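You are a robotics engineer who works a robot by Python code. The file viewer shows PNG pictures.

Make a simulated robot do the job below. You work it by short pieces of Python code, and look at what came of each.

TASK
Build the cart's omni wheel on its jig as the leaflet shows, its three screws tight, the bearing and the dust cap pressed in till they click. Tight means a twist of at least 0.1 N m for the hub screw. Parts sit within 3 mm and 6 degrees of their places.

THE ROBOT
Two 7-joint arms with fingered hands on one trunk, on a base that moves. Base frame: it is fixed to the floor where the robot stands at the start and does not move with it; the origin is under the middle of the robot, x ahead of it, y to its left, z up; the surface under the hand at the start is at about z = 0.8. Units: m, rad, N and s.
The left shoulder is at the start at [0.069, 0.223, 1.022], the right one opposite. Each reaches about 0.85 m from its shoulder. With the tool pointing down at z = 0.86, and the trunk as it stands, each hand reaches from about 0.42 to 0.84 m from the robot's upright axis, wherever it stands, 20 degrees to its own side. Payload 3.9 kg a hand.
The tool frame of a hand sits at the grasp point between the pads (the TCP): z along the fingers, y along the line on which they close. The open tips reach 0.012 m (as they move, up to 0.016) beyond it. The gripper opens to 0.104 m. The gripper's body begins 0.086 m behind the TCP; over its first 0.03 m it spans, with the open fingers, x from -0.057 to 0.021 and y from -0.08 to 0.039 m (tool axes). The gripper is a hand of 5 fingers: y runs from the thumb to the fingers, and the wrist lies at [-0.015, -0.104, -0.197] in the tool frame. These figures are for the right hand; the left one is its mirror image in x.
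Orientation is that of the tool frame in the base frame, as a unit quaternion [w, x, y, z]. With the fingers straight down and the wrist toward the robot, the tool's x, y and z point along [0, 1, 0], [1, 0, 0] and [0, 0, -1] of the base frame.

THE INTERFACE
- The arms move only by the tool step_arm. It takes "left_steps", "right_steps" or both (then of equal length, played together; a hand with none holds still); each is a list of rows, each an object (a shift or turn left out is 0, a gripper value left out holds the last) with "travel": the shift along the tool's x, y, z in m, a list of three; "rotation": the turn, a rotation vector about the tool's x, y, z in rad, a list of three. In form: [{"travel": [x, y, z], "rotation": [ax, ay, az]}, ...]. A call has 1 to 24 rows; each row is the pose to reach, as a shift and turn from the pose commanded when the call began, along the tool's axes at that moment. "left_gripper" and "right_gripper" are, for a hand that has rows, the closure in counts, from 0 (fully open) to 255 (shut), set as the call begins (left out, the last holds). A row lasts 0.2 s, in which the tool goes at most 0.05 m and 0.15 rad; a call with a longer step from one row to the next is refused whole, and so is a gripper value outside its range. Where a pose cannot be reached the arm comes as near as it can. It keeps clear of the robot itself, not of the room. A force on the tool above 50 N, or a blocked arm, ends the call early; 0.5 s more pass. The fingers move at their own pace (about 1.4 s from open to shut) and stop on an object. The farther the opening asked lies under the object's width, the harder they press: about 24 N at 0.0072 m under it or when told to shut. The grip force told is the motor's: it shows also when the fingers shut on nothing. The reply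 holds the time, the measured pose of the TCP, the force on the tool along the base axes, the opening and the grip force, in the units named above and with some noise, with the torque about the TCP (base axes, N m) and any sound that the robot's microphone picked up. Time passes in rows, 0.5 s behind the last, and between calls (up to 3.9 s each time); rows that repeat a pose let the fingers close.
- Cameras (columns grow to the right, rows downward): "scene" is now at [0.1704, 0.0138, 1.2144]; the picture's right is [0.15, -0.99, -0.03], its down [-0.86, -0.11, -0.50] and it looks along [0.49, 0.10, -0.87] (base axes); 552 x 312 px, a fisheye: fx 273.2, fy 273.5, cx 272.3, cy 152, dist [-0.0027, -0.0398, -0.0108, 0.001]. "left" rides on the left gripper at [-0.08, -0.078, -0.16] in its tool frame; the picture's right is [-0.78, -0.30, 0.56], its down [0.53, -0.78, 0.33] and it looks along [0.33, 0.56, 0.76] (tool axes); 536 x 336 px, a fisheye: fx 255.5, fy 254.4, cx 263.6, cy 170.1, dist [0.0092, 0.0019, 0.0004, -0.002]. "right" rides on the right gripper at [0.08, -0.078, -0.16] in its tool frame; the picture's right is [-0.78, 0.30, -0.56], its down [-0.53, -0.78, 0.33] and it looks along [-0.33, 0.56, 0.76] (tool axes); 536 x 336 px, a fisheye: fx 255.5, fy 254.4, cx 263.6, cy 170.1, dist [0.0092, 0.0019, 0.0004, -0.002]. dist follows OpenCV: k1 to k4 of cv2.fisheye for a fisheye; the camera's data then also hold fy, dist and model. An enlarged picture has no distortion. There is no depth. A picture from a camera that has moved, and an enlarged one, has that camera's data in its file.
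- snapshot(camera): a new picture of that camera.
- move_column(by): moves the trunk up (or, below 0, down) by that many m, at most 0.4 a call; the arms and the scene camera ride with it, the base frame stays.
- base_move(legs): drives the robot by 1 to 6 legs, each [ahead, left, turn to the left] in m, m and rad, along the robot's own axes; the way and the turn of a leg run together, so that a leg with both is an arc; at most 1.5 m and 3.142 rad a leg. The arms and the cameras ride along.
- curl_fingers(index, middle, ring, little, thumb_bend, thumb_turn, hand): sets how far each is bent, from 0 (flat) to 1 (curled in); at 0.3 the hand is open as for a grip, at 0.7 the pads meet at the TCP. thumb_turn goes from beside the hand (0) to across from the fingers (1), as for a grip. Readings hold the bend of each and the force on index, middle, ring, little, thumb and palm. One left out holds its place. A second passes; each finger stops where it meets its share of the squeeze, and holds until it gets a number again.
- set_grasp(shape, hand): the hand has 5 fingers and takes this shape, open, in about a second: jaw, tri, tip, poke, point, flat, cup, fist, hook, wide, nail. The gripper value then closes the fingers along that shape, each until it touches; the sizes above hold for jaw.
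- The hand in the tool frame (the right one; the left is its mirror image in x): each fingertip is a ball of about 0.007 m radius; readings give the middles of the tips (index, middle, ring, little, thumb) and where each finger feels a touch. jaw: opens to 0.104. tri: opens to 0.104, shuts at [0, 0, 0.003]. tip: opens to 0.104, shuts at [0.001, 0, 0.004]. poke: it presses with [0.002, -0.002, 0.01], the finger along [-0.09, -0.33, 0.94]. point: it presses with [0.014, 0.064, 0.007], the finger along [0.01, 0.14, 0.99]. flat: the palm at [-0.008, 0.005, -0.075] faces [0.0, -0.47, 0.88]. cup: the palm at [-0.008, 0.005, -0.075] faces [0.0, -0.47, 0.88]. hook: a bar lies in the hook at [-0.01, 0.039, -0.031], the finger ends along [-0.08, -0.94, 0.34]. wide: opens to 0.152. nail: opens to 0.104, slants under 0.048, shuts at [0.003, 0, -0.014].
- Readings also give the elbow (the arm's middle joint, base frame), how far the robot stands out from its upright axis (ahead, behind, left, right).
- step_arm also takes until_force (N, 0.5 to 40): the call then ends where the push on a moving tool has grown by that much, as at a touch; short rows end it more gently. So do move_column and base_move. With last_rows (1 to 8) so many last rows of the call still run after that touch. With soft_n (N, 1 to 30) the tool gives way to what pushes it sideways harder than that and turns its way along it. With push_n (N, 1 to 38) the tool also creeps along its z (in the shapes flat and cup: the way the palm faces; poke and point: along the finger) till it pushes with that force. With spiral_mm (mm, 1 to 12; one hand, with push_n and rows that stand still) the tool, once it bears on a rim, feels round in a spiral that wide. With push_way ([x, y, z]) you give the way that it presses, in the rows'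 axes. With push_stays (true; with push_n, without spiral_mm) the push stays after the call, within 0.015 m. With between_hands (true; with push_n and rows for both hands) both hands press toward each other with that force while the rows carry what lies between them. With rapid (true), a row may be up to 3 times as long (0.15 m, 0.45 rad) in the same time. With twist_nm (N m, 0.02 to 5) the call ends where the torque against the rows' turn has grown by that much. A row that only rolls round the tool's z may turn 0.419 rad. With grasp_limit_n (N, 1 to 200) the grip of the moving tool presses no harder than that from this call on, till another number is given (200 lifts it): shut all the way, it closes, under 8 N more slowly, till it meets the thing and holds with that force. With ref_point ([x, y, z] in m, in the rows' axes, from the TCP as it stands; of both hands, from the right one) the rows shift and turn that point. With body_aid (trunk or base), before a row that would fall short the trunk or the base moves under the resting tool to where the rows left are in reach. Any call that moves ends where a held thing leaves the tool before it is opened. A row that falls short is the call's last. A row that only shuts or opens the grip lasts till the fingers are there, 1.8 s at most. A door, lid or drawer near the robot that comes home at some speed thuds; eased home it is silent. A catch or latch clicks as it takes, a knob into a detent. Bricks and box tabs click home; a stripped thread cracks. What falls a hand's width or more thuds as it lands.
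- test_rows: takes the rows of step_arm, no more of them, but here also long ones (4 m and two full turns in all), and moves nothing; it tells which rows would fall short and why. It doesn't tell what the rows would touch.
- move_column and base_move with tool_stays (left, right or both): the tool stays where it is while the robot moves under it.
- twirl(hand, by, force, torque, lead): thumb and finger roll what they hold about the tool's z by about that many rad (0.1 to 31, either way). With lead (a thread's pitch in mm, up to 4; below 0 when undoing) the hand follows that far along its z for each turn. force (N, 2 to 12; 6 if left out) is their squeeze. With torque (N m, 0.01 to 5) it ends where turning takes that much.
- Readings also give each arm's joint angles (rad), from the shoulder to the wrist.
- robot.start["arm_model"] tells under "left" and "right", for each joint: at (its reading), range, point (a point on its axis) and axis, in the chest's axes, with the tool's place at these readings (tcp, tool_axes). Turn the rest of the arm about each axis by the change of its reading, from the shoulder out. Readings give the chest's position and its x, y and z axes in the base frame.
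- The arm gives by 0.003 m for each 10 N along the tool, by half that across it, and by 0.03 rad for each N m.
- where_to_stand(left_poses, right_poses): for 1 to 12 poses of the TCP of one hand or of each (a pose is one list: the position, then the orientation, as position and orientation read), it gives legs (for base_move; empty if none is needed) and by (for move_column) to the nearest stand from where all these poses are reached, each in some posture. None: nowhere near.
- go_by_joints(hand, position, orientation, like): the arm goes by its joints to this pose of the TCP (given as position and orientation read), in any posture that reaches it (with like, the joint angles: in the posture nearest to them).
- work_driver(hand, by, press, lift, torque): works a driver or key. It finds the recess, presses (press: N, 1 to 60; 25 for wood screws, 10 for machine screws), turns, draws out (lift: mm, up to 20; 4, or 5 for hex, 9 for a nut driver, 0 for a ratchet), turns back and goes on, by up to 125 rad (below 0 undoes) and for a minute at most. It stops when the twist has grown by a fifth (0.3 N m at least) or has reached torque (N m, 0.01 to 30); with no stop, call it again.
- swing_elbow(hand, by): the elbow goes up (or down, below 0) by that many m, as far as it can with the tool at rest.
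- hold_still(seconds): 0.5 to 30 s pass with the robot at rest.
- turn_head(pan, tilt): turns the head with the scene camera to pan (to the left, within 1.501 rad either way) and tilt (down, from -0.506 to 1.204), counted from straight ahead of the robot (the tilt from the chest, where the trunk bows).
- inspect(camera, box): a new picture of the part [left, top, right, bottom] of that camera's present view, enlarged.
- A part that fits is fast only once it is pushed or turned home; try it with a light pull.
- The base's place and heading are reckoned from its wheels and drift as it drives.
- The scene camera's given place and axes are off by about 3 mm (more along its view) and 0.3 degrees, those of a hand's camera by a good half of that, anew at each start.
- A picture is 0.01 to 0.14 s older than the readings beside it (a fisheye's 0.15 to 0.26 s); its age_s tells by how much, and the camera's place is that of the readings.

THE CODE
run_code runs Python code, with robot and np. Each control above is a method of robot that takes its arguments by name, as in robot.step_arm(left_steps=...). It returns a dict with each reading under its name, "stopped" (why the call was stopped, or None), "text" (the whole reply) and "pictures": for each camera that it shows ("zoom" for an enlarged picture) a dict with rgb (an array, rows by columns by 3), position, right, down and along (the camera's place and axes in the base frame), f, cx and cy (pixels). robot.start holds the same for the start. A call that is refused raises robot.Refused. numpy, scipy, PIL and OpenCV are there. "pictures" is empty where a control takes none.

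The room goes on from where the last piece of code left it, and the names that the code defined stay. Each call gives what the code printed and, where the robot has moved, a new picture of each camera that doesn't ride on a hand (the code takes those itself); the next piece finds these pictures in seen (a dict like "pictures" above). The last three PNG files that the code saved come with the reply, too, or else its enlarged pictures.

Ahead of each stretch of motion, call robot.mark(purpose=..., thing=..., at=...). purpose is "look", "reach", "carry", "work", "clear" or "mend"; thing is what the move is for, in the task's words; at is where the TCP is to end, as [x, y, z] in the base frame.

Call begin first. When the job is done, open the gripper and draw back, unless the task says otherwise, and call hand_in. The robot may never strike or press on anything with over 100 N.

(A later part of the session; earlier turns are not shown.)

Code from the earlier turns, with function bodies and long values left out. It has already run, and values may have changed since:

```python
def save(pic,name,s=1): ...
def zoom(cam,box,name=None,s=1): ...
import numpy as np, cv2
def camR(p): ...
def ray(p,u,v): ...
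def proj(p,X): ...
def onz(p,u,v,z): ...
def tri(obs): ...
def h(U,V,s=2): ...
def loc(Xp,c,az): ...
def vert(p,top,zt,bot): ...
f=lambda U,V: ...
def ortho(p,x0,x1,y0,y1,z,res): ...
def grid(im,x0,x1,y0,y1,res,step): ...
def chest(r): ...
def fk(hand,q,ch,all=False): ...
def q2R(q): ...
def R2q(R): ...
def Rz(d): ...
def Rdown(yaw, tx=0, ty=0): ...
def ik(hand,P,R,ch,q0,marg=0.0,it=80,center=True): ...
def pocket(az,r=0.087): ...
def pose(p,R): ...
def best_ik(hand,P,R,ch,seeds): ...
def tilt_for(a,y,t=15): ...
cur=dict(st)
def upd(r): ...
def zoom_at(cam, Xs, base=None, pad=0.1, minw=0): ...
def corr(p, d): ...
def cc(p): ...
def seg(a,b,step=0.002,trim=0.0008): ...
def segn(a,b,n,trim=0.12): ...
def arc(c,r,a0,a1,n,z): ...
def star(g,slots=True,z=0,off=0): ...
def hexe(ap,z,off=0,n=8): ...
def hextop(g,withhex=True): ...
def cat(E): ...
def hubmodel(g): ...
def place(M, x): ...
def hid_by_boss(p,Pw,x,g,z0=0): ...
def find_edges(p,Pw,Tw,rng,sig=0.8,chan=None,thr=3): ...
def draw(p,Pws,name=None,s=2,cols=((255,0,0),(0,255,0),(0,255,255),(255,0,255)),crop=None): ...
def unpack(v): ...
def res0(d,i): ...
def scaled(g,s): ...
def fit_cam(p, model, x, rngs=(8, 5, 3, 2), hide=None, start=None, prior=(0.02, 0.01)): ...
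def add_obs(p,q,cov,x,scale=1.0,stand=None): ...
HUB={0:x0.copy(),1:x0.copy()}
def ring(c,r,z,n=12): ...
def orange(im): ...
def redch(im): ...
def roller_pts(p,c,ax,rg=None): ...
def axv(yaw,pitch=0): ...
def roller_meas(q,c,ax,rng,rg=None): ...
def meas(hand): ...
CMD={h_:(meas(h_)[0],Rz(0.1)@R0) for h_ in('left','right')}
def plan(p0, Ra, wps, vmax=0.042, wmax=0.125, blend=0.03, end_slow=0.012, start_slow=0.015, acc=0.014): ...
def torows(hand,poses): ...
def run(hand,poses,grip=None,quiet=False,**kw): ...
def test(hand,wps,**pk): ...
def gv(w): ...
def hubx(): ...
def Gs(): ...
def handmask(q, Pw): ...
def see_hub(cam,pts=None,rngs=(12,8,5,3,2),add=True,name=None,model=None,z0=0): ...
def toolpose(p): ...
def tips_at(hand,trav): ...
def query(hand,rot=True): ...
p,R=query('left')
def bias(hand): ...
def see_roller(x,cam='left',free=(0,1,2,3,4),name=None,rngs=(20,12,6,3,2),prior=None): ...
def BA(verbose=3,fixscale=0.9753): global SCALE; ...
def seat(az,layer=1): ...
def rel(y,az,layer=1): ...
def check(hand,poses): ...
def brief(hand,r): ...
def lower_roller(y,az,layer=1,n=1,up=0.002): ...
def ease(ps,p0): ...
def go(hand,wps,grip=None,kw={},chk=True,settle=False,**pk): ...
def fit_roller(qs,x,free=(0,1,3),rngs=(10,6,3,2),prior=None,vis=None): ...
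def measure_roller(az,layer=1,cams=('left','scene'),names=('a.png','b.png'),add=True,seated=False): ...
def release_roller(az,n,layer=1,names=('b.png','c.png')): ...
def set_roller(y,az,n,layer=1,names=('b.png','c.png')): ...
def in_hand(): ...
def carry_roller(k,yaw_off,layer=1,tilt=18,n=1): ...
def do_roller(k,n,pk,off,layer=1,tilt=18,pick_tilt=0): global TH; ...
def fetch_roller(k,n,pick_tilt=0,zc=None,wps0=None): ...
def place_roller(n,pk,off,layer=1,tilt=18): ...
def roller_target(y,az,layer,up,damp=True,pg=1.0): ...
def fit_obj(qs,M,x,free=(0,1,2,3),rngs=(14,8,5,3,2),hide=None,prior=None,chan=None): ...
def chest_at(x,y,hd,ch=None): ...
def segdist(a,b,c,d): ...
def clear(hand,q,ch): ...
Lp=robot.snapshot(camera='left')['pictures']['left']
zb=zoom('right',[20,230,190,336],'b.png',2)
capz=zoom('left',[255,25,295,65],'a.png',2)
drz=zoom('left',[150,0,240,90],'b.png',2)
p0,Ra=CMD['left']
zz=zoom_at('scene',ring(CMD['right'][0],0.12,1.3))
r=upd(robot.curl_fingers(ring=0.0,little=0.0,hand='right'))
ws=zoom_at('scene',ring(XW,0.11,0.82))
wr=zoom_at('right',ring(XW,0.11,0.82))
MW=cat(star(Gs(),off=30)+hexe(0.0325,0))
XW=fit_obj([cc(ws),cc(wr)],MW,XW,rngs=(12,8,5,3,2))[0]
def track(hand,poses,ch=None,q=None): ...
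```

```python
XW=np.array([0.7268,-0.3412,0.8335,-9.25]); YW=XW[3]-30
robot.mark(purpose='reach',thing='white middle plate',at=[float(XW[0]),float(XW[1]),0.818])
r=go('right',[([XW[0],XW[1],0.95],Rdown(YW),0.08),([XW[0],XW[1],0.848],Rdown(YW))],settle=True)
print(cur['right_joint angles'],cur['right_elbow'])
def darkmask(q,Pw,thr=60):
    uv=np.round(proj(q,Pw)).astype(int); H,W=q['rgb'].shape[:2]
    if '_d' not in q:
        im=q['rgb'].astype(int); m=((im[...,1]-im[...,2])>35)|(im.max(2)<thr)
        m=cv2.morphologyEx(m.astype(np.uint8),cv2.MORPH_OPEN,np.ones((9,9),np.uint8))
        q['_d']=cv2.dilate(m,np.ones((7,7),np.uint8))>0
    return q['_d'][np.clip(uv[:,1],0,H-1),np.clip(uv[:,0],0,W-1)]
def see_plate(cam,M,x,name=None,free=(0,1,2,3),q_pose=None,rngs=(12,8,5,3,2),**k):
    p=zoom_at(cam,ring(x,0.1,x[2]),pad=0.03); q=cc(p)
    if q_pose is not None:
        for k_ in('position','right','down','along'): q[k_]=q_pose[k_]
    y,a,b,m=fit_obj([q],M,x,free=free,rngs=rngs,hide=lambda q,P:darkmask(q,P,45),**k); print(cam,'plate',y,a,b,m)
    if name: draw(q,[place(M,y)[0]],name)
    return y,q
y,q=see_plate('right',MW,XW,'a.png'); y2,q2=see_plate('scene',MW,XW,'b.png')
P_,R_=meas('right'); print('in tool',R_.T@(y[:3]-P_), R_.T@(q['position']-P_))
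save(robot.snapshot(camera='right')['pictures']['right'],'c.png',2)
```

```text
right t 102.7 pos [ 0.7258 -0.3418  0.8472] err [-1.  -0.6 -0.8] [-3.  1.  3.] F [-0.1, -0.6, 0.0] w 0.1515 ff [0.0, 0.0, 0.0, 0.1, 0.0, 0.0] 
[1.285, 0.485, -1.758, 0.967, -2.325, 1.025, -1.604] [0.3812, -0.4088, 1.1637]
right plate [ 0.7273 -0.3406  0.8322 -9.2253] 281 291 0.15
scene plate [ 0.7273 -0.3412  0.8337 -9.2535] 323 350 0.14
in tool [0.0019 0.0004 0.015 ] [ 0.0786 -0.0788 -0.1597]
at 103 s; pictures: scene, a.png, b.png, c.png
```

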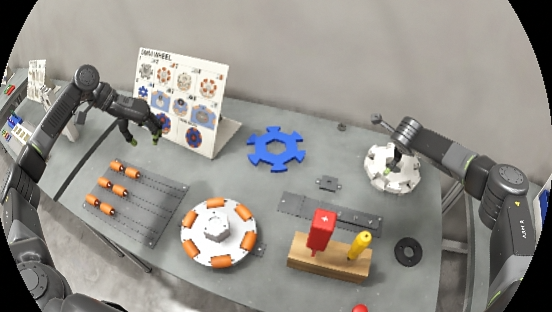

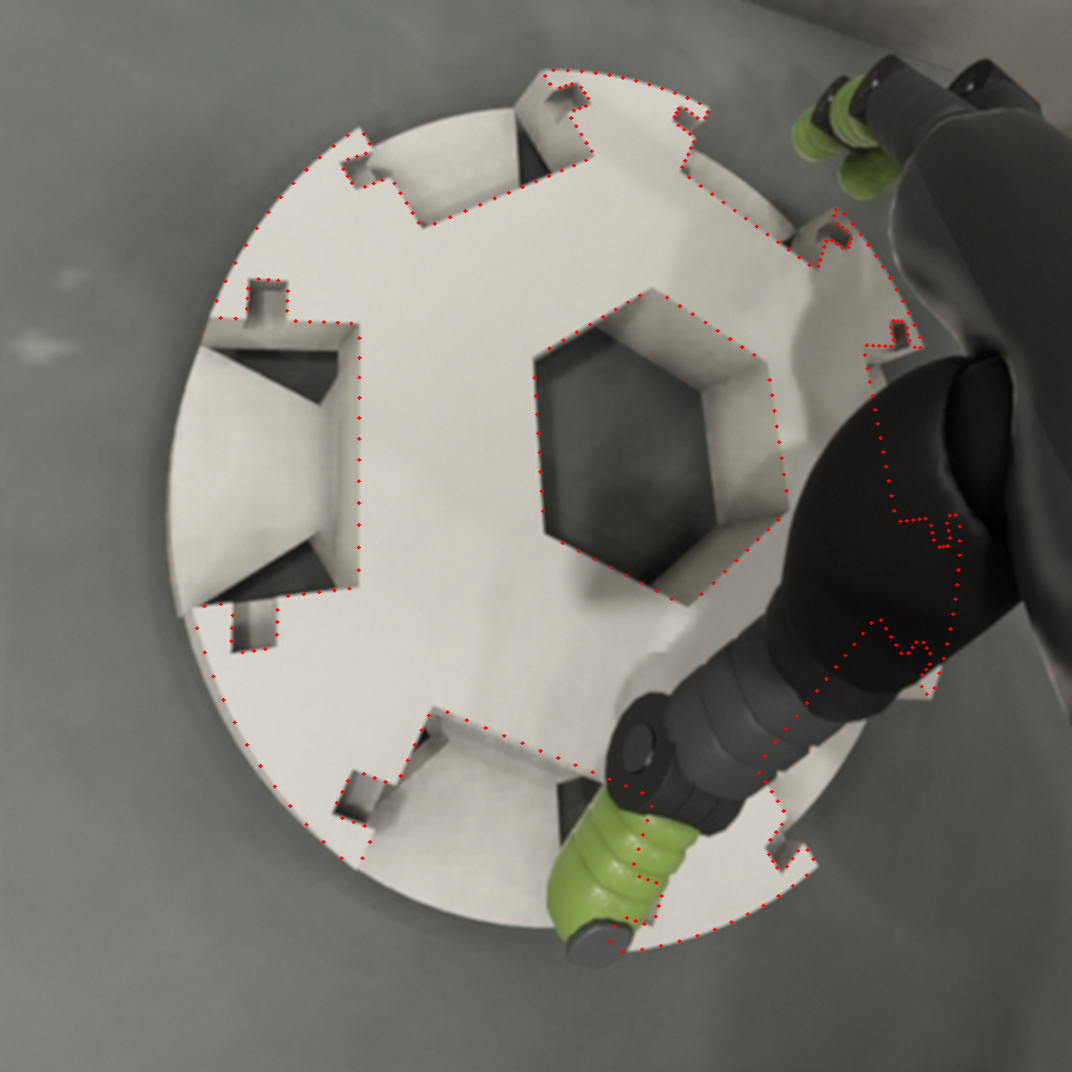

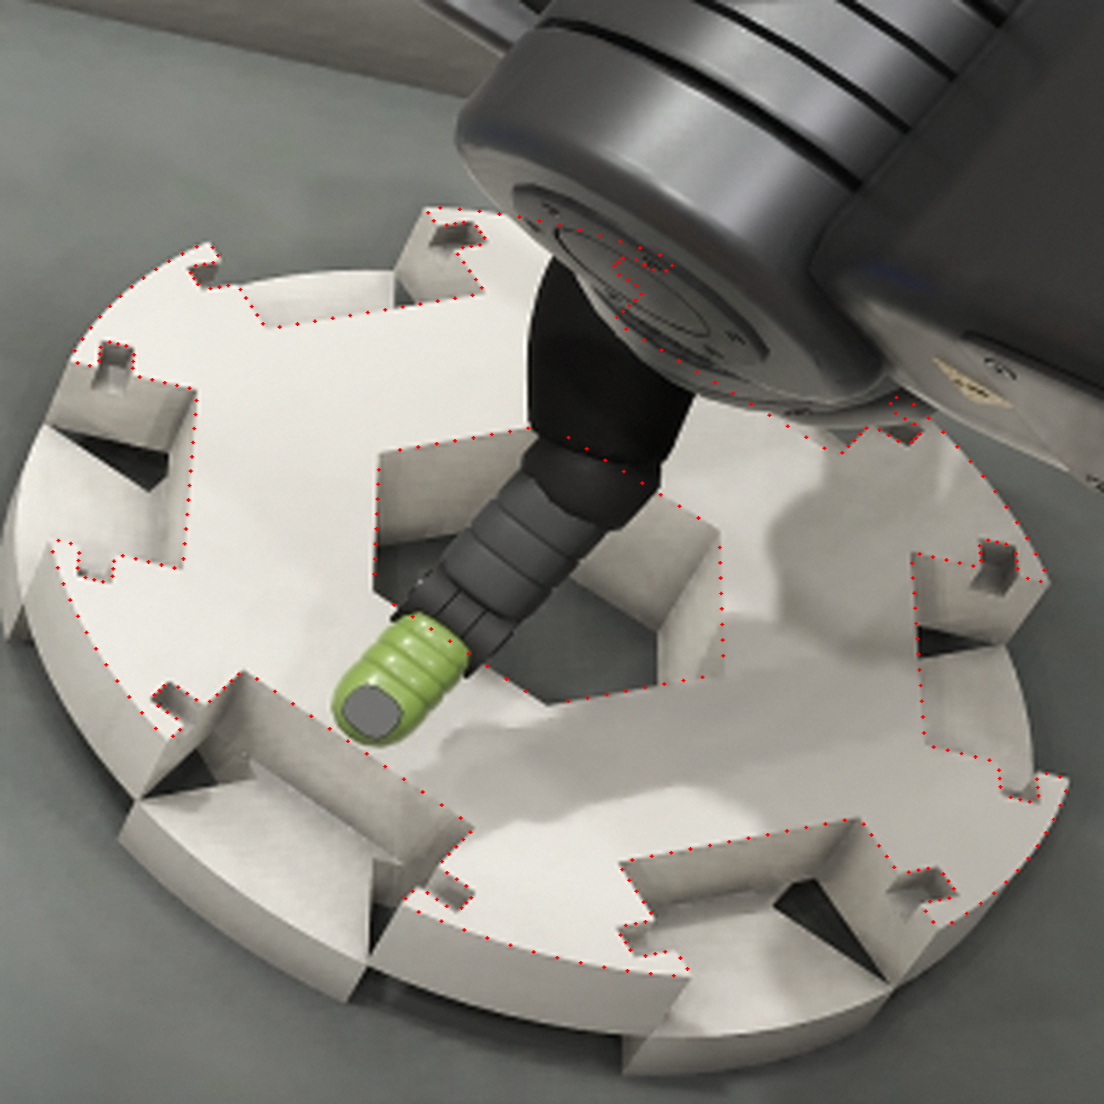

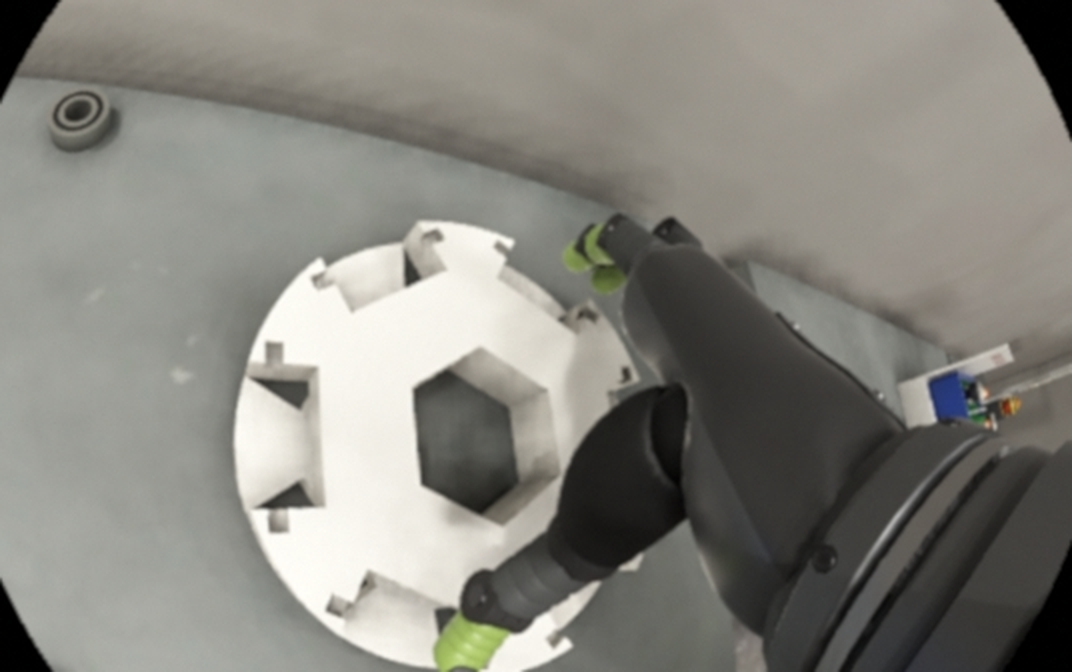

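```python
p0,Ra=CMD['right']; d=Ra@np.array([0.0022,0.001,0.033])
robot.mark(purpose='reach',thing='white middle plate',at=[float(v) for v in p0+d])
r=run('right',[(p0+d*[1,1,0]+[0,0,d[2]*t],Ra) for t in(0.25,0.5,0.72,0.9,1.0)],until_force=4)
if not r['stopped']:
    r=upd(robot.curl_fingers(index=0.6,middle=0.6,thumb_bend=0.6,hand='right')); brief('right',r)
    print(cur['right_fingertips'],cur['right_bend'],r.get('right_touch'),cur['right_finger_force'])
y,q=see_plate('right',MW,XW,'a.png'); y2,q2=see_plate('scene',MW,XW,'b.png')
P_,R_=meas('right'); print('in tool',R_.T@(y[:3]-P_))
```

```text
right t 104.6 pos [ 0.7271 -0.3407  0.815 ] err [-1.9 -0.6 -0. ] [-3.  1. -1.] F [-0.2, 0.1, 0.2] w 0.1515 ff [0.0, 0.0, 0.0, 0.0, 0.6, 0.0] 
right t 105.8 pos [ 0.7274 -0.3389  0.8188] err [-1.6  1.2  3.8] [ 6. 10. -8.] F [2.0, 0.7, 7.7] w 0.139 ff [10.7, 9.4, 0.0, 0.0, 19.3, 0.1] 
[[0.0101, 0.075, -0.0077], [-0.0107, 0.0751, -0.0055], [-0.0316, 0.0981, -0.0245], [-0.0542, 0.0774, -0.0382], [-0.0149, -0.0768, -0.0088]] [0.2, 0.21, 0.0, 0.0, 0.03, 1.0] [[0.0104, 0.069, -0.0155], [-0.0115, 0.069, -0.0064], None, None, [-0.013, -0.0668, -0.0147]] 20.0
right plate [ 0.7266 -0.3405  0.8325 -6.3884] 250 277 0.15
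scene plate [ 0.7267 -0.3429  0.8328 -6.5055] 247 271 0.12
in tool [-0.0018  0.0002 -0.0137]
at 106 s; pictures: scene, a.png, b.png
```

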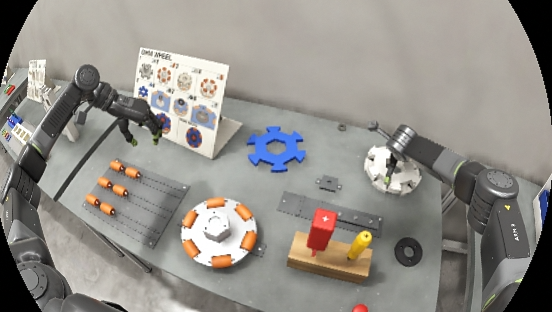

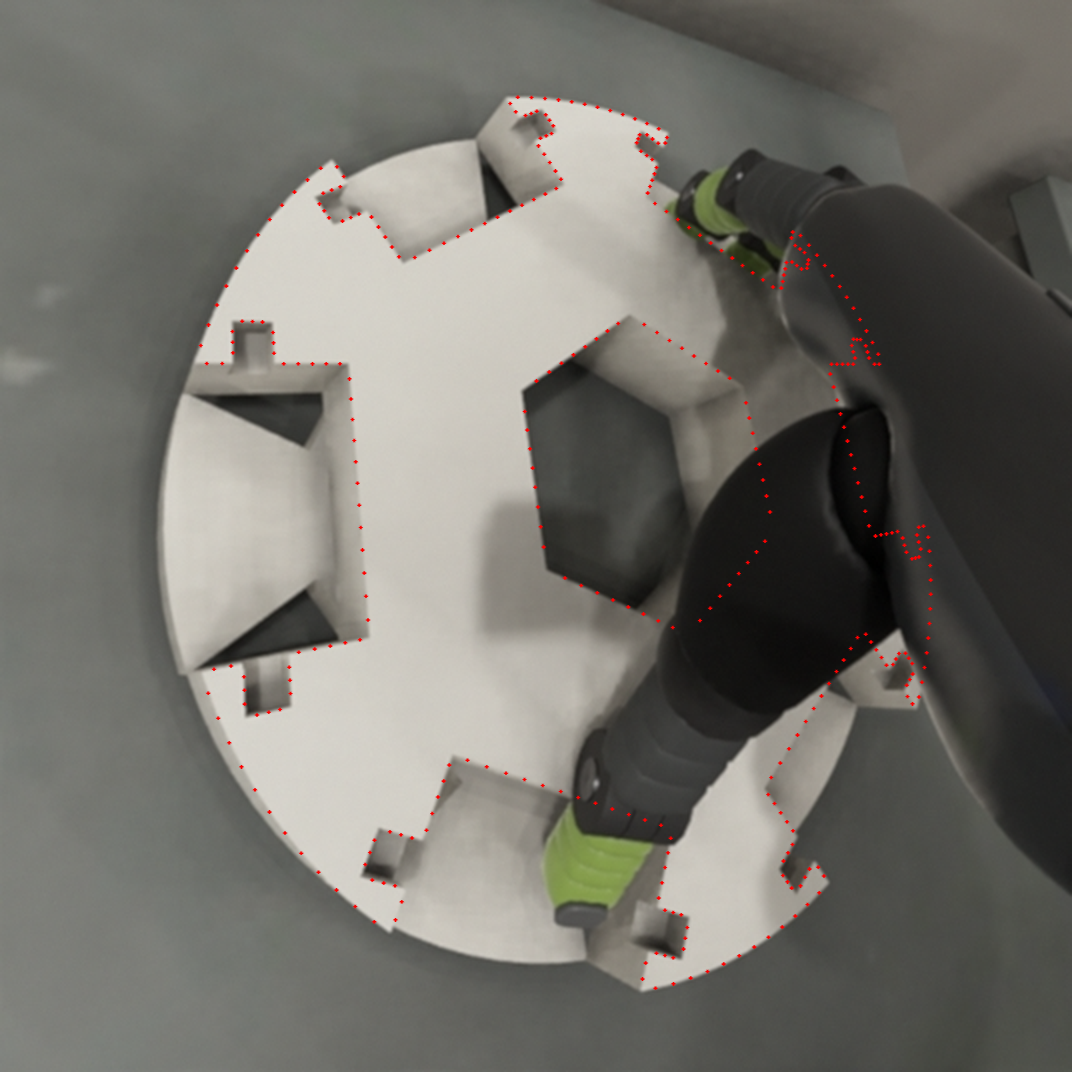

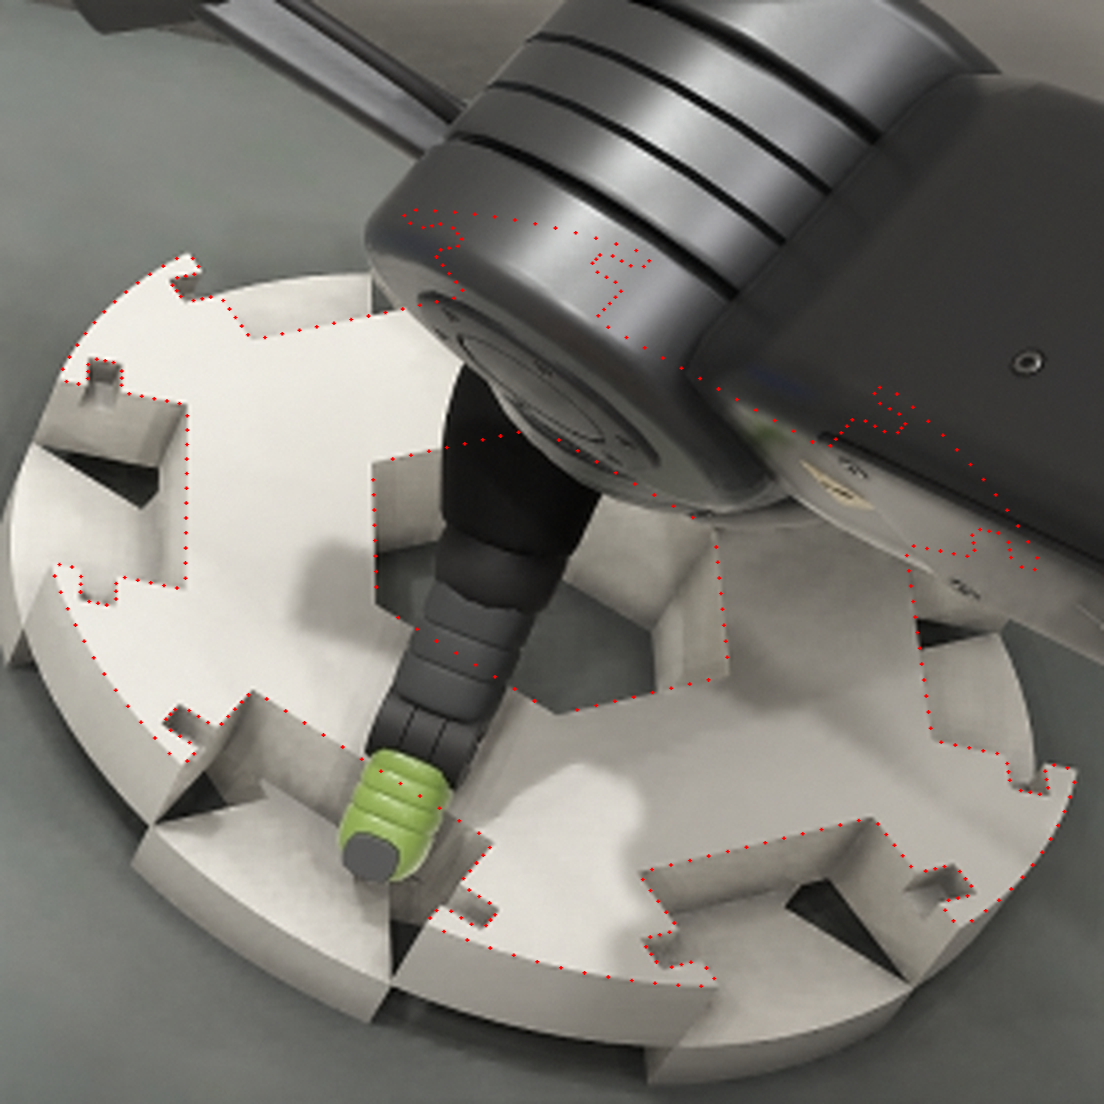

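```python
p0,Ra=CMD['right']
robot.mark(purpose='carry',thing='white middle plate',at=[float(p0[0]),float(p0[1]),0.875])
r=go('right',[(p0+[0,0,0.06],Ra)],start_slow=0.004,end_slow=0.008,acc=0.004,settle=True)
print(r.get('right_mean force'),r.get('right_touch'),cur['right_fingertips'],cur['right_torque'])
P_,R_=meas('right'); x_=np.r_[P_+R_@[-0.002,0,-0.012],-6.4,0,0]
y,q=see_plate('right',MW,x_,'a.png',free=range(6),rngs=(20,12,8,5,3,2)); y2,q2=see_plate('scene',MW,y,'b.png',free=range(6))
print('in tool',R_.T@(y[:3]-P_))
```

```text
right t 107.3 pos [ 0.729  -0.3386  0.8504] err [0. 0. 0.] [-4.  0.  3.] F [-0.5, -0.3, -1.0] w 0.1032 ff [0.0, 0.0, 0.0, 0.0, 0.0, 0.0] STOP:stopped in row 6 (right hand): the held thing left the tool; the commanded pose is now the measured one
None None [[0.0153, 0.0604, -0.001], [-0.0143, 0.0598, -0.0017], [-0.0316, 0.0981, -0.0245], [-0.0539, 0.0785, -0.0382], [-0.017, -0.0531, 0.0017]] [0.0, 0.02, 0.0]
right plate [ 0.7322 -0.3378  0.8685 -4.5791  0.1085  0.0216] 29 52 0.59
scene plate [ 0.722  -0.3295  0.8801 -3.3552  0.132   0.0636] 31 68 0.74
in tool [ 0.0026  0.002  -0.0181]
at 107 s; pictures: scene, a.png, b.png
```

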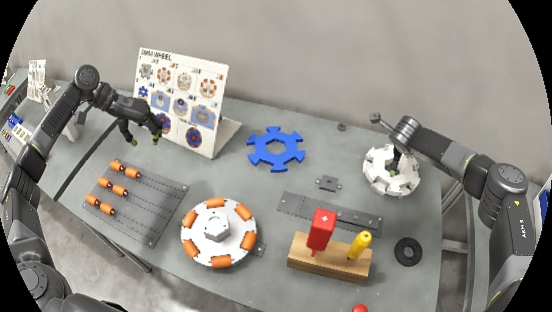

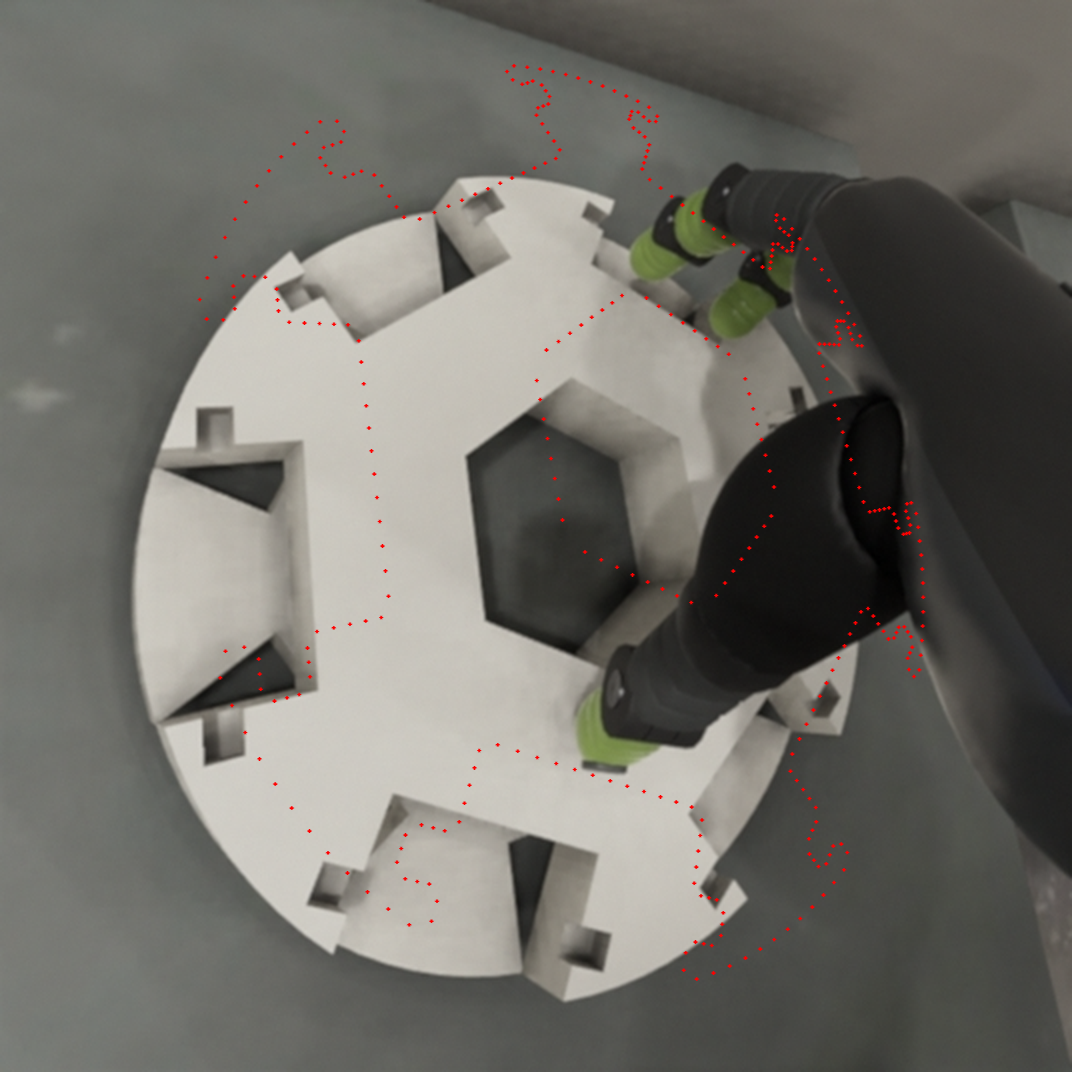

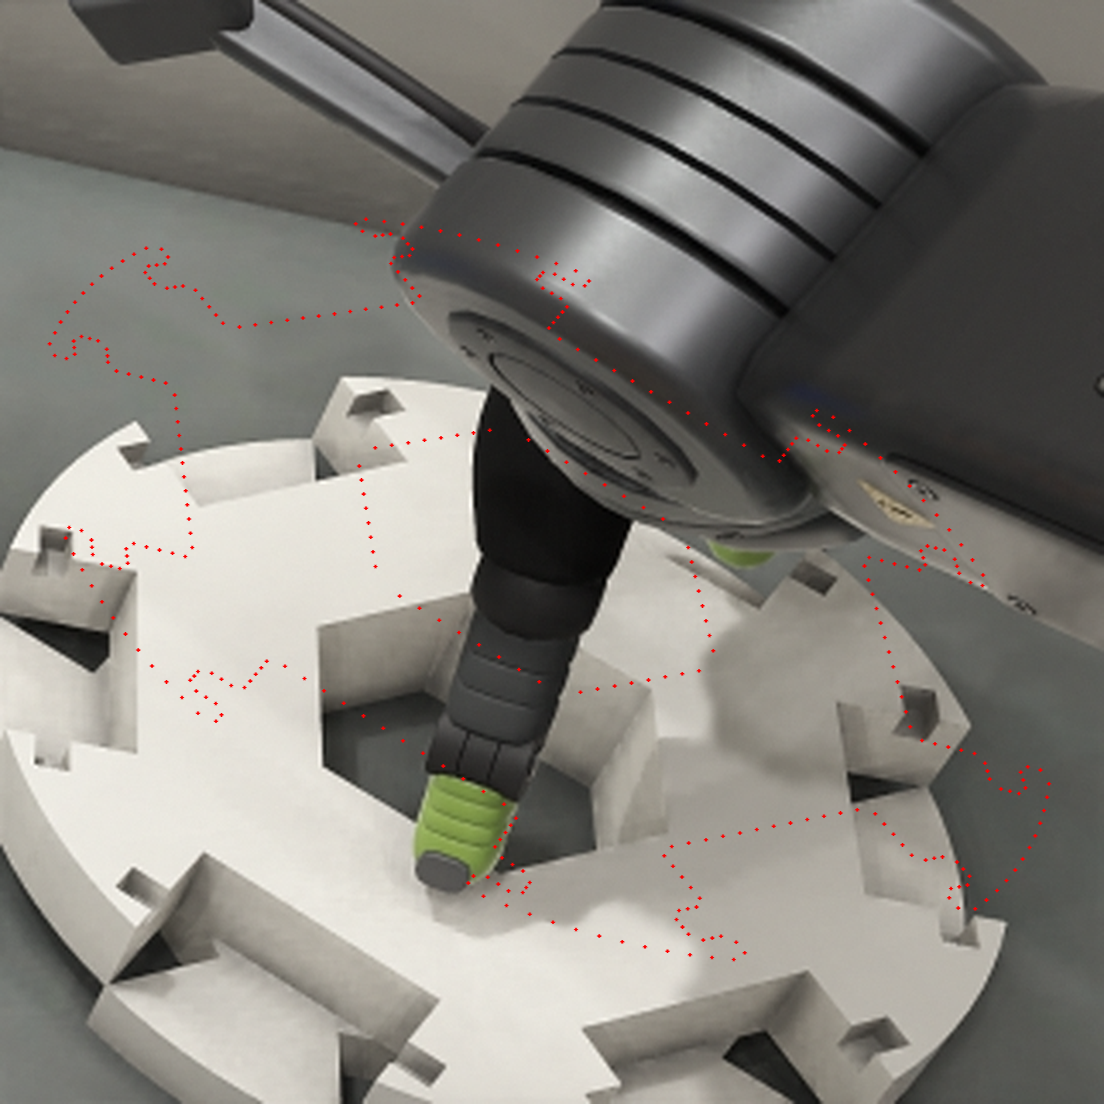

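```python
robot.mark(purpose='mend',thing='white middle plate',at=[float(XW[0]),float(XW[1]),0.818])
r=upd(robot.set_grasp(shape='wide',hand='right')); print(cur['right_fingertips'])
CMD['right']=query('right')
best=None
for dx in(-0.008,0):
  for dy in(0,0.008):
    p=zoom_at('right',ring(XW,0.11,XW[2]),pad=0.03) if best is None else p
    t=fit_obj([cc(p)],MW,[XW[0]+dx,XW[1]+dy,0.8325,-6],free=(0,1,3),rngs=(25,16,10,5,3,2),hide=lambda q,P:darkmask(q,P,45)); print(t)
    if best is None or t[1]>best[1]: best=t
y,q=see_plate('right',MW,best[0],'a.png',rngs=(5,3,2)); y2,q2=see_plate('scene',MW,y,'b.png')
P_,R_=meas('right'); print('in tool',R_.T@(y[:3]-P_))
```

```text
[[0.0055, 0.0822, -0.0147], [-0.0112, 0.0829, -0.0122], [-0.0264, 0.0832, -0.0174], [-0.0452, 0.0758, -0.0364], [0.0004, -0.0833, -0.0133]]
(array([ 0.7191, -0.3356,  0.8325, -5.6703]), 291, 313, 0.23)
(array([ 0.7191, -0.3356,  0.8325, -5.6703]), 291, 313, 0.23)
(array([ 0.7191, -0.3356,  0.8325, -5.6703]), 291, 313, 0.23)
(array([ 0.7191, -0.3356,  0.8325, -5.6703]), 291, 313, 0.23)
right plate [ 0.7191 -0.3355  0.8329 -5.6791] 309 314 0.12
scene plate [ 0.7172 -0.3368  0.8339 -5.7518] 334 341 0.12
in tool [-0.0035 -0.0097  0.0177]
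at 108 s; pictures: scene, a.png, b.png
```

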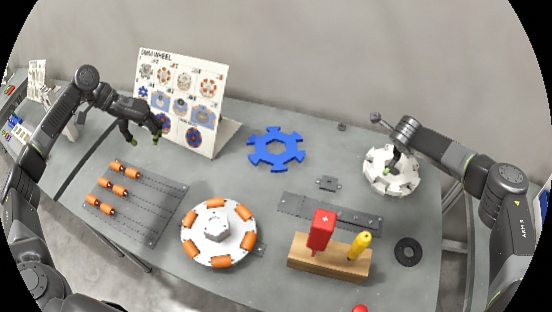

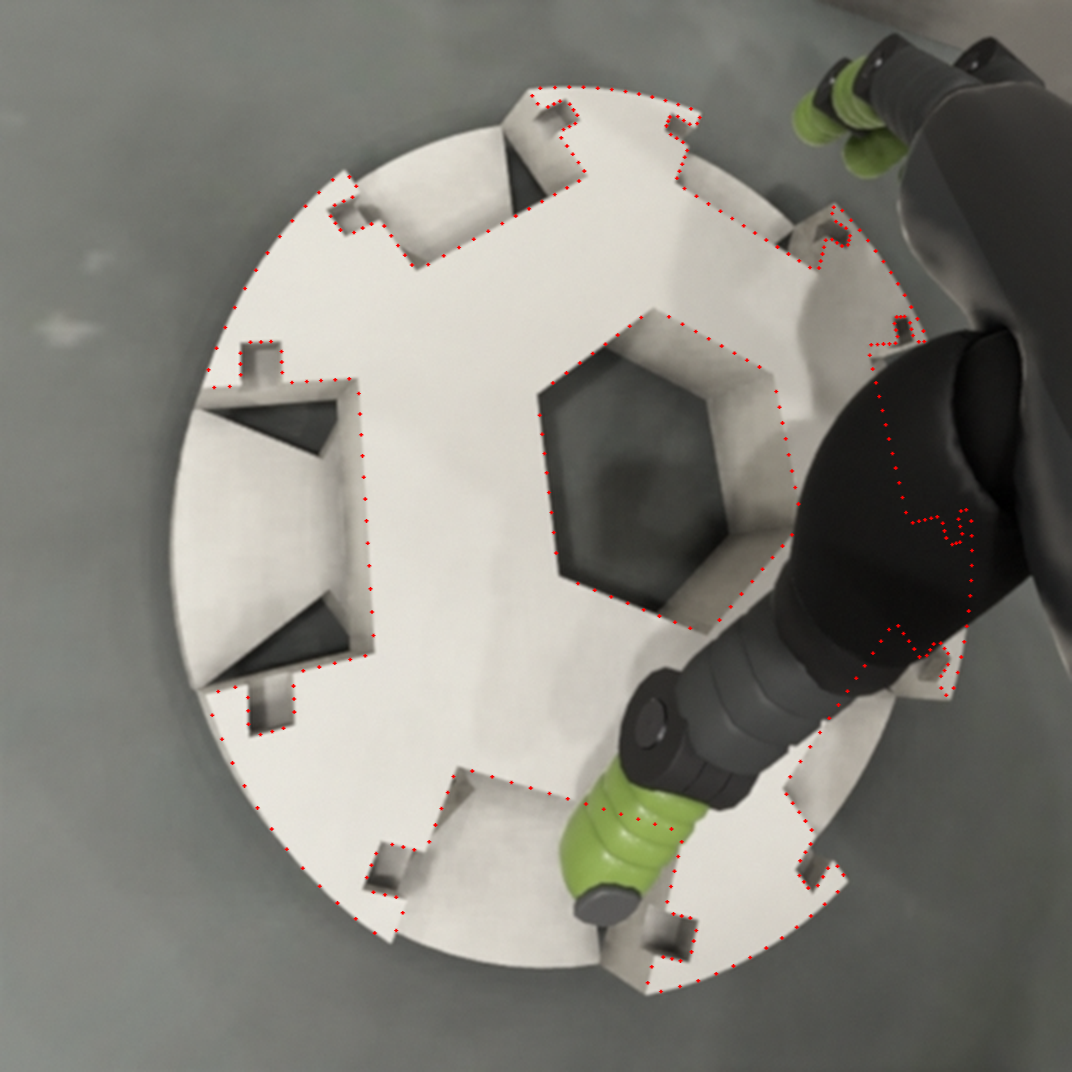

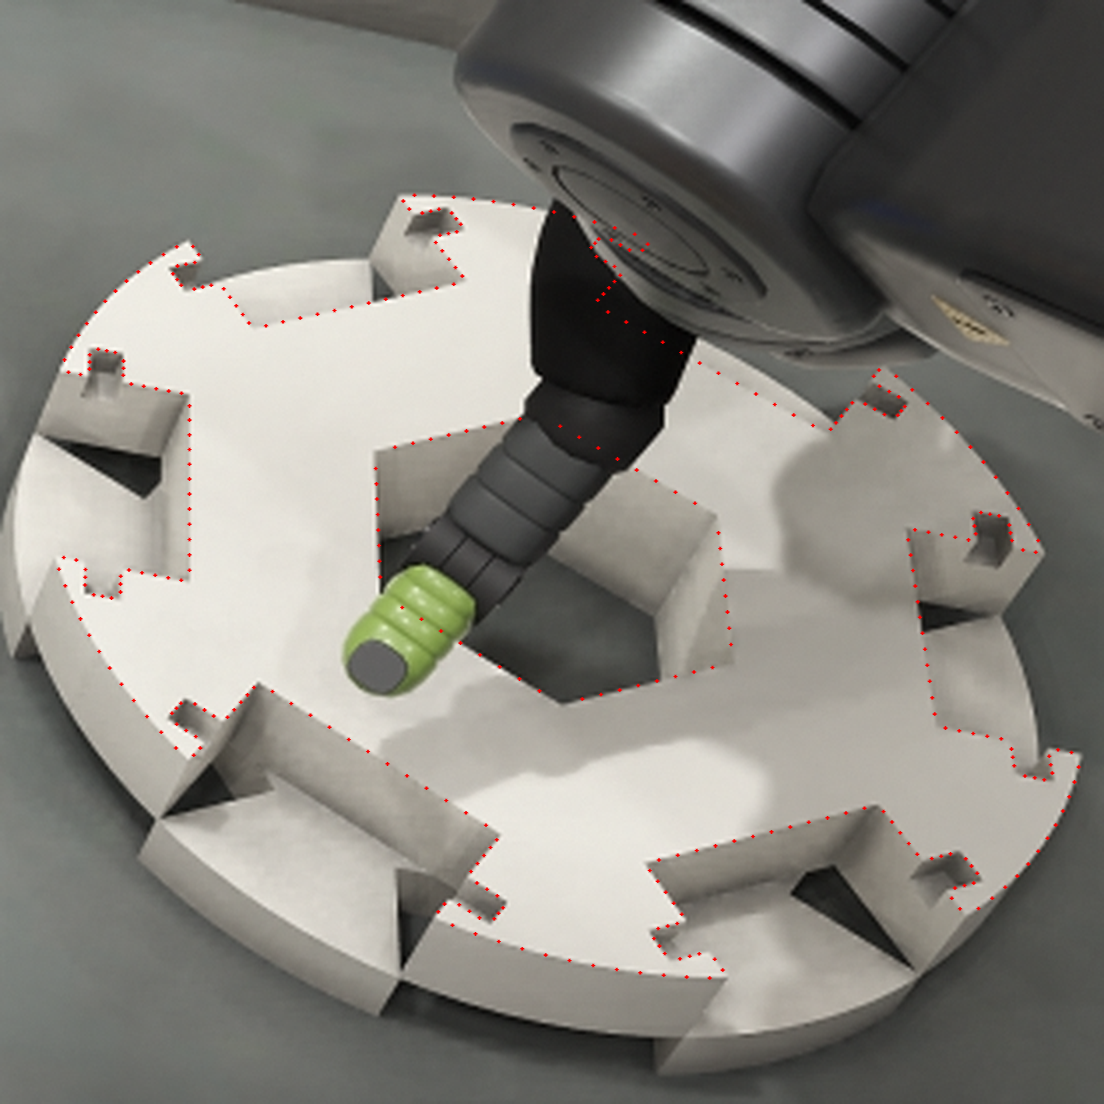

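```python
P_,R_=meas('right')
for nm,a,b in[('IP',(690,745),(468,562)),('tip',(614,868),(392,648)),('nail',(607,904),(376,667)),('MCP',(830,620),(595,425))]:
    Xp,e=tri([(q,*h(*a)),(q2,*h(*b))]); print(nm,R_.T@(Xp-P_),np.round(e,1))
Lp=robot.snapshot(camera='left')['pictures']['left']; save(Lp,'a.png',2)
lz=zoom_at('left',ring(P_,0.11,P_[2]+0.02)); save(lz,'b.png',2)
```

```text
IP [-0.0037 -0.0653 -0.0249] [1.2 1.2]
tip [-0.003  -0.0839 -0.0149] [1.3 1.3]
nail [-0.0037 -0.0888 -0.0142] [0.7 0.7]
MCP [-0.007  -0.0443 -0.0491] [1.8 1.8]
at 108 s; pictures: a.png, b.png
```

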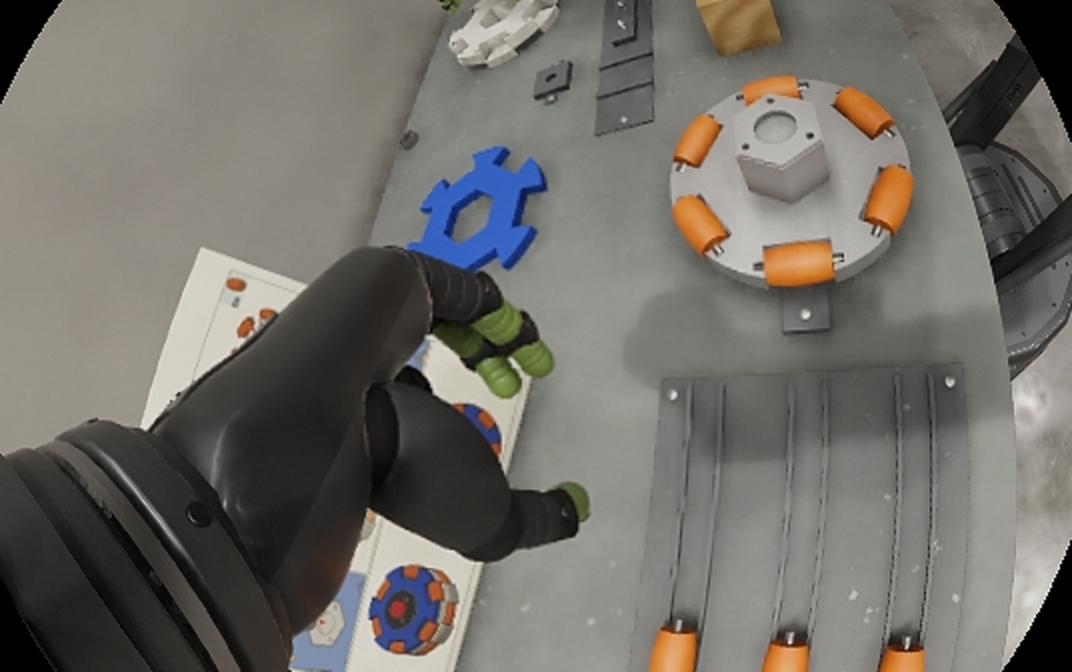

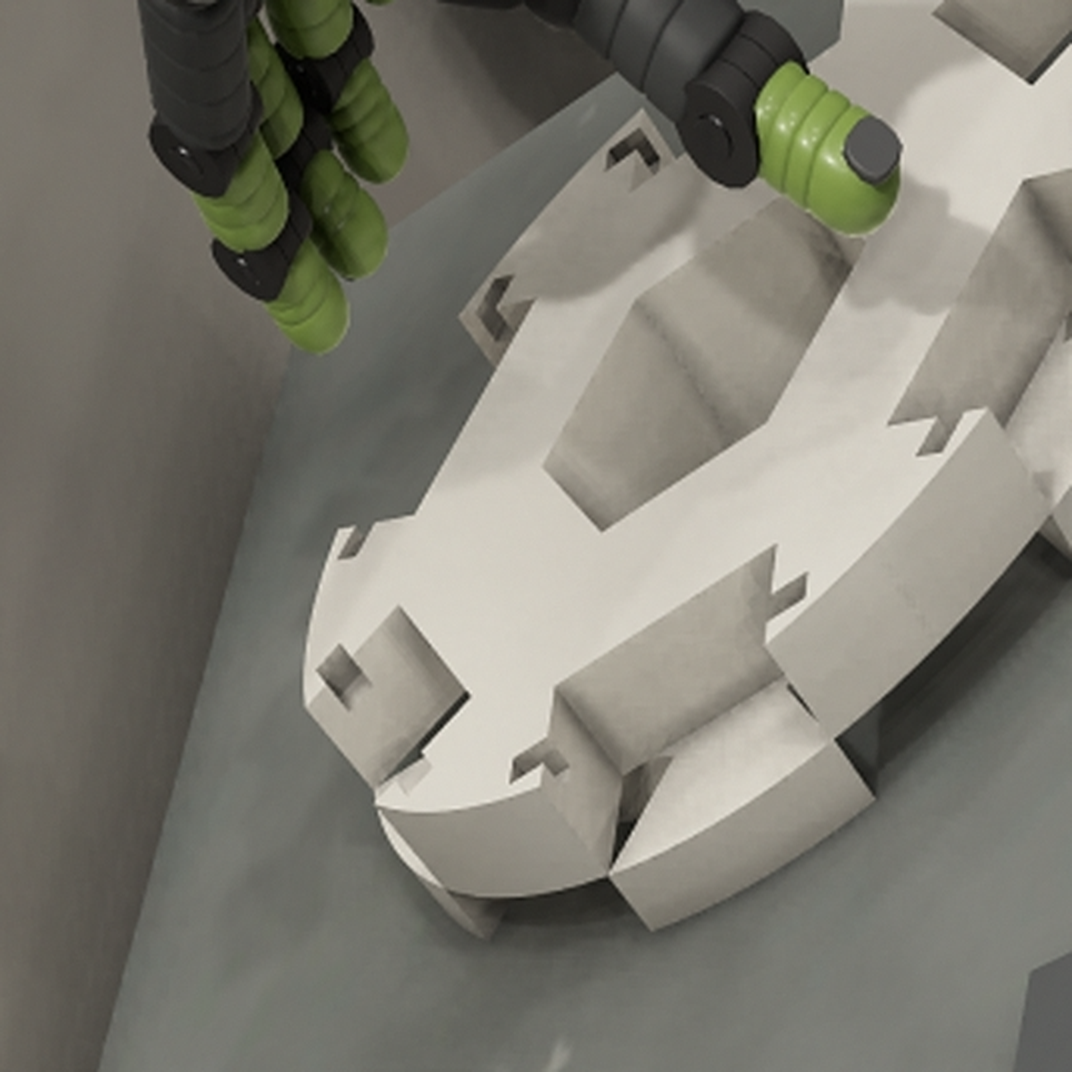

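```python
XW=np.array([0.7187,-0.3358,0.8330,-5.7]); RGRIP=0.067
def plate_grip(x,yaw,depth=0.006): return np.array(x[:3])+RGRIP*axv(yaw)+[0,0,-depth+0.0035]
for yw in(-5.7,-65.7):
    P=plate_grip(XW,yw); wps=[(P+[0,0,0.03],Rdown(yw),0.01),(P,Rdown(yw))]
    test('right',wps); o=track('right',plan(*CMD['right'],wps)); print(yw,np.round(o[-1][0],2),'err',max(a[1] for a in o),'clear',min(a[3] for a in o))
    q_=o[-1][0]
    for S3 in[(-0.02,0.07),(-0.03,0.06)]:
      ch=chest_at(*S3,0); sh=np.array([S3[0]-0.0861,S3[1]+0.0499,0])
      for yh in(19.7,-40.3,79.7):
        Ph=np.r_[hubx()[:2],0.915]+RGRIP*axv(yh)
        o1=track('right',plan(P,Rdown(yw),[(P+[0,0,0.12],Rdown(yw))]),q=q_)
        ps=plan(P+[0,0,0.12]+sh,Rdown(yw),[([0.66,0.1,0.96],Rdown(yh)),(Ph+[0,0,0.03],Rdown(yh)),(Ph-[0,0,0.025],Rdown(yh))])
        o2=track('right',ps,ch=ch,q=o1[-1][0]); print('   ',S3,yh,np.round(o2[-1][0],2),'err %.3f'%max(a[1] for a in o2),'clear',np.round([a[3] for a in o2[::3]],2),np.round(o2[-1][4],2))
```

```text
8 rows: every row is in reach
right fingertips at the last pose, as now bent (base frame): [[0.867, -0.345, 0.844], [0.867, -0.362, 0.843], [0.865, -0.378, 0.847], [0.856, -0.395, 0.866], [0.703, -0.334, 0.844]]
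-5.7 [ 1.2   0.26 -1.56  0.29 -1.74  0.56 -2.92] err 5.798677214411664e-09 clear 0.13809805182765808
    (-0.02, 0.07) 19.7 [ 1.38  0.06 -1.86  1.33 -2.35  0.96 -1.85] err 0.000 clear [0.13 0.1  0.08 0.09 0.09 0.06] [ 0.31 -0.15  1.19]
    (-0.02, 0.07) -40.3 [ 1.27 -0.35 -1.72  0.08 -1.99  1.23 -1.83] err 0.149 clear [0.13 0.09 0.09 0.12 0.11 0.08] [ 0.28 -0.02  1.16]
    (-0.02, 0.07) 79.7 [ 1.75 -0.16 -2.52  1.27 -2.81 -0.22 -1.5 ] err 0.272 clear [0.13 0.13 0.1  0.11 0.1  0.09 0.13 0.1 ] [ 0.31 -0.09  1.29]
    (-0.03, 0.06) 19.7 [ 1.39  0.01 -1.87  1.26 -2.31  0.93 -1.88] err 0.000 clear [0.13 0.1  0.08 0.09 0.1  0.07] [ 0.3  -0.15  1.19]
    (-0.03, 0.06) -40.3 [ 1.25 -0.08 -1.67  1.16 -2.43  1.65 -1.13] err 0.058 clear [0.13 0.09 0.09 0.13 0.09 0.07] [ 0.29 -0.12  1.15]
    (-0.03, 0.06) 79.7 [ 1.79 -0.04 -2.44  1.29 -1.43  0.15 -2.95] err 0.288 clear [0.13 0.12 0.11 0.1  0.08 0.12 0.12 0.09] [ 0.3  -0.14  1.31]
7 rows: right hand would fall short: row 7 (row 7: the arm is stretched; short by 0.007 m and 0.0 rad; the last pose is in reach with the trunk moved by -0.15 m; with body_aid the robot looks for a place from which the rows are in reach)
right fingertips at the last pose, as now bent (base frame): [[0.785, -0.469, 0.844], [0.77, -0.477, 0.843], [0.756, -0.484, 0.847], [0.737, -0.485, 0.866], [0.712, -0.321, 0.844]]
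-65.7 [ 1.21  0.14 -1.67  0.17 -2.19  1.03 -1.64] err 0.0031034327541701805 clear 0.11227764482457837
    (-0.02, 0.07) 19.7 [ 1.34  0.07 -1.8   1.33 -2.38  0.99 -1.89] err 0.000 clear [0.12 0.1  0.08 0.08 0.08 0.08 0.06] [ 0.31 -0.15  1.18]
    (-0.02, 0.07) -40.3 [ 1.26 -0.03 -1.69  1.24 -2.42  1.67 -1.09] err 0.036 clear [0.12 0.09 0.09 0.11 0.09 0.07] [ 0.3  -0.12  1.15]
    (-0.02, 0.07) 79.7 [ 1.76  0.   -2.37  1.34 -1.49  0.19 -2.95] err 0.294 clear [0.12 0.11 0.1  0.1  0.09 0.12 0.12 0.13 0.12 0.11] [ 0.32 -0.14  1.3 ]
    (-0.03, 0.06) 19.7 [ 1.34  0.02 -1.8   1.26 -2.35  0.97 -1.92] err 0.000 clear [0.12 0.1  0.08 0.08 0.08 0.09 0.07] [ 0.3  -0.15  1.18]
    (-0.03, 0.06) -40.3 [ 1.34 -0.09 -1.81  1.16 -2.29  1.59 -1.06] err 0.058 clear [0.12 0.09 0.09 0.1  0.11 0.08] [ 0.3  -0.11  1.17]
    (-0.03, 0.06) 79.7 [ 1.59  0.11 -2.07  1.3  -1.77  0.42 -2.95] err 0.308 clear [0.12 0.11 0.1  0.1  0.09 0.11 0.11 0.13 0.12 0.1 ] [ 0.31 -0.18  1.25]
at 108 s; pictures: scene
```

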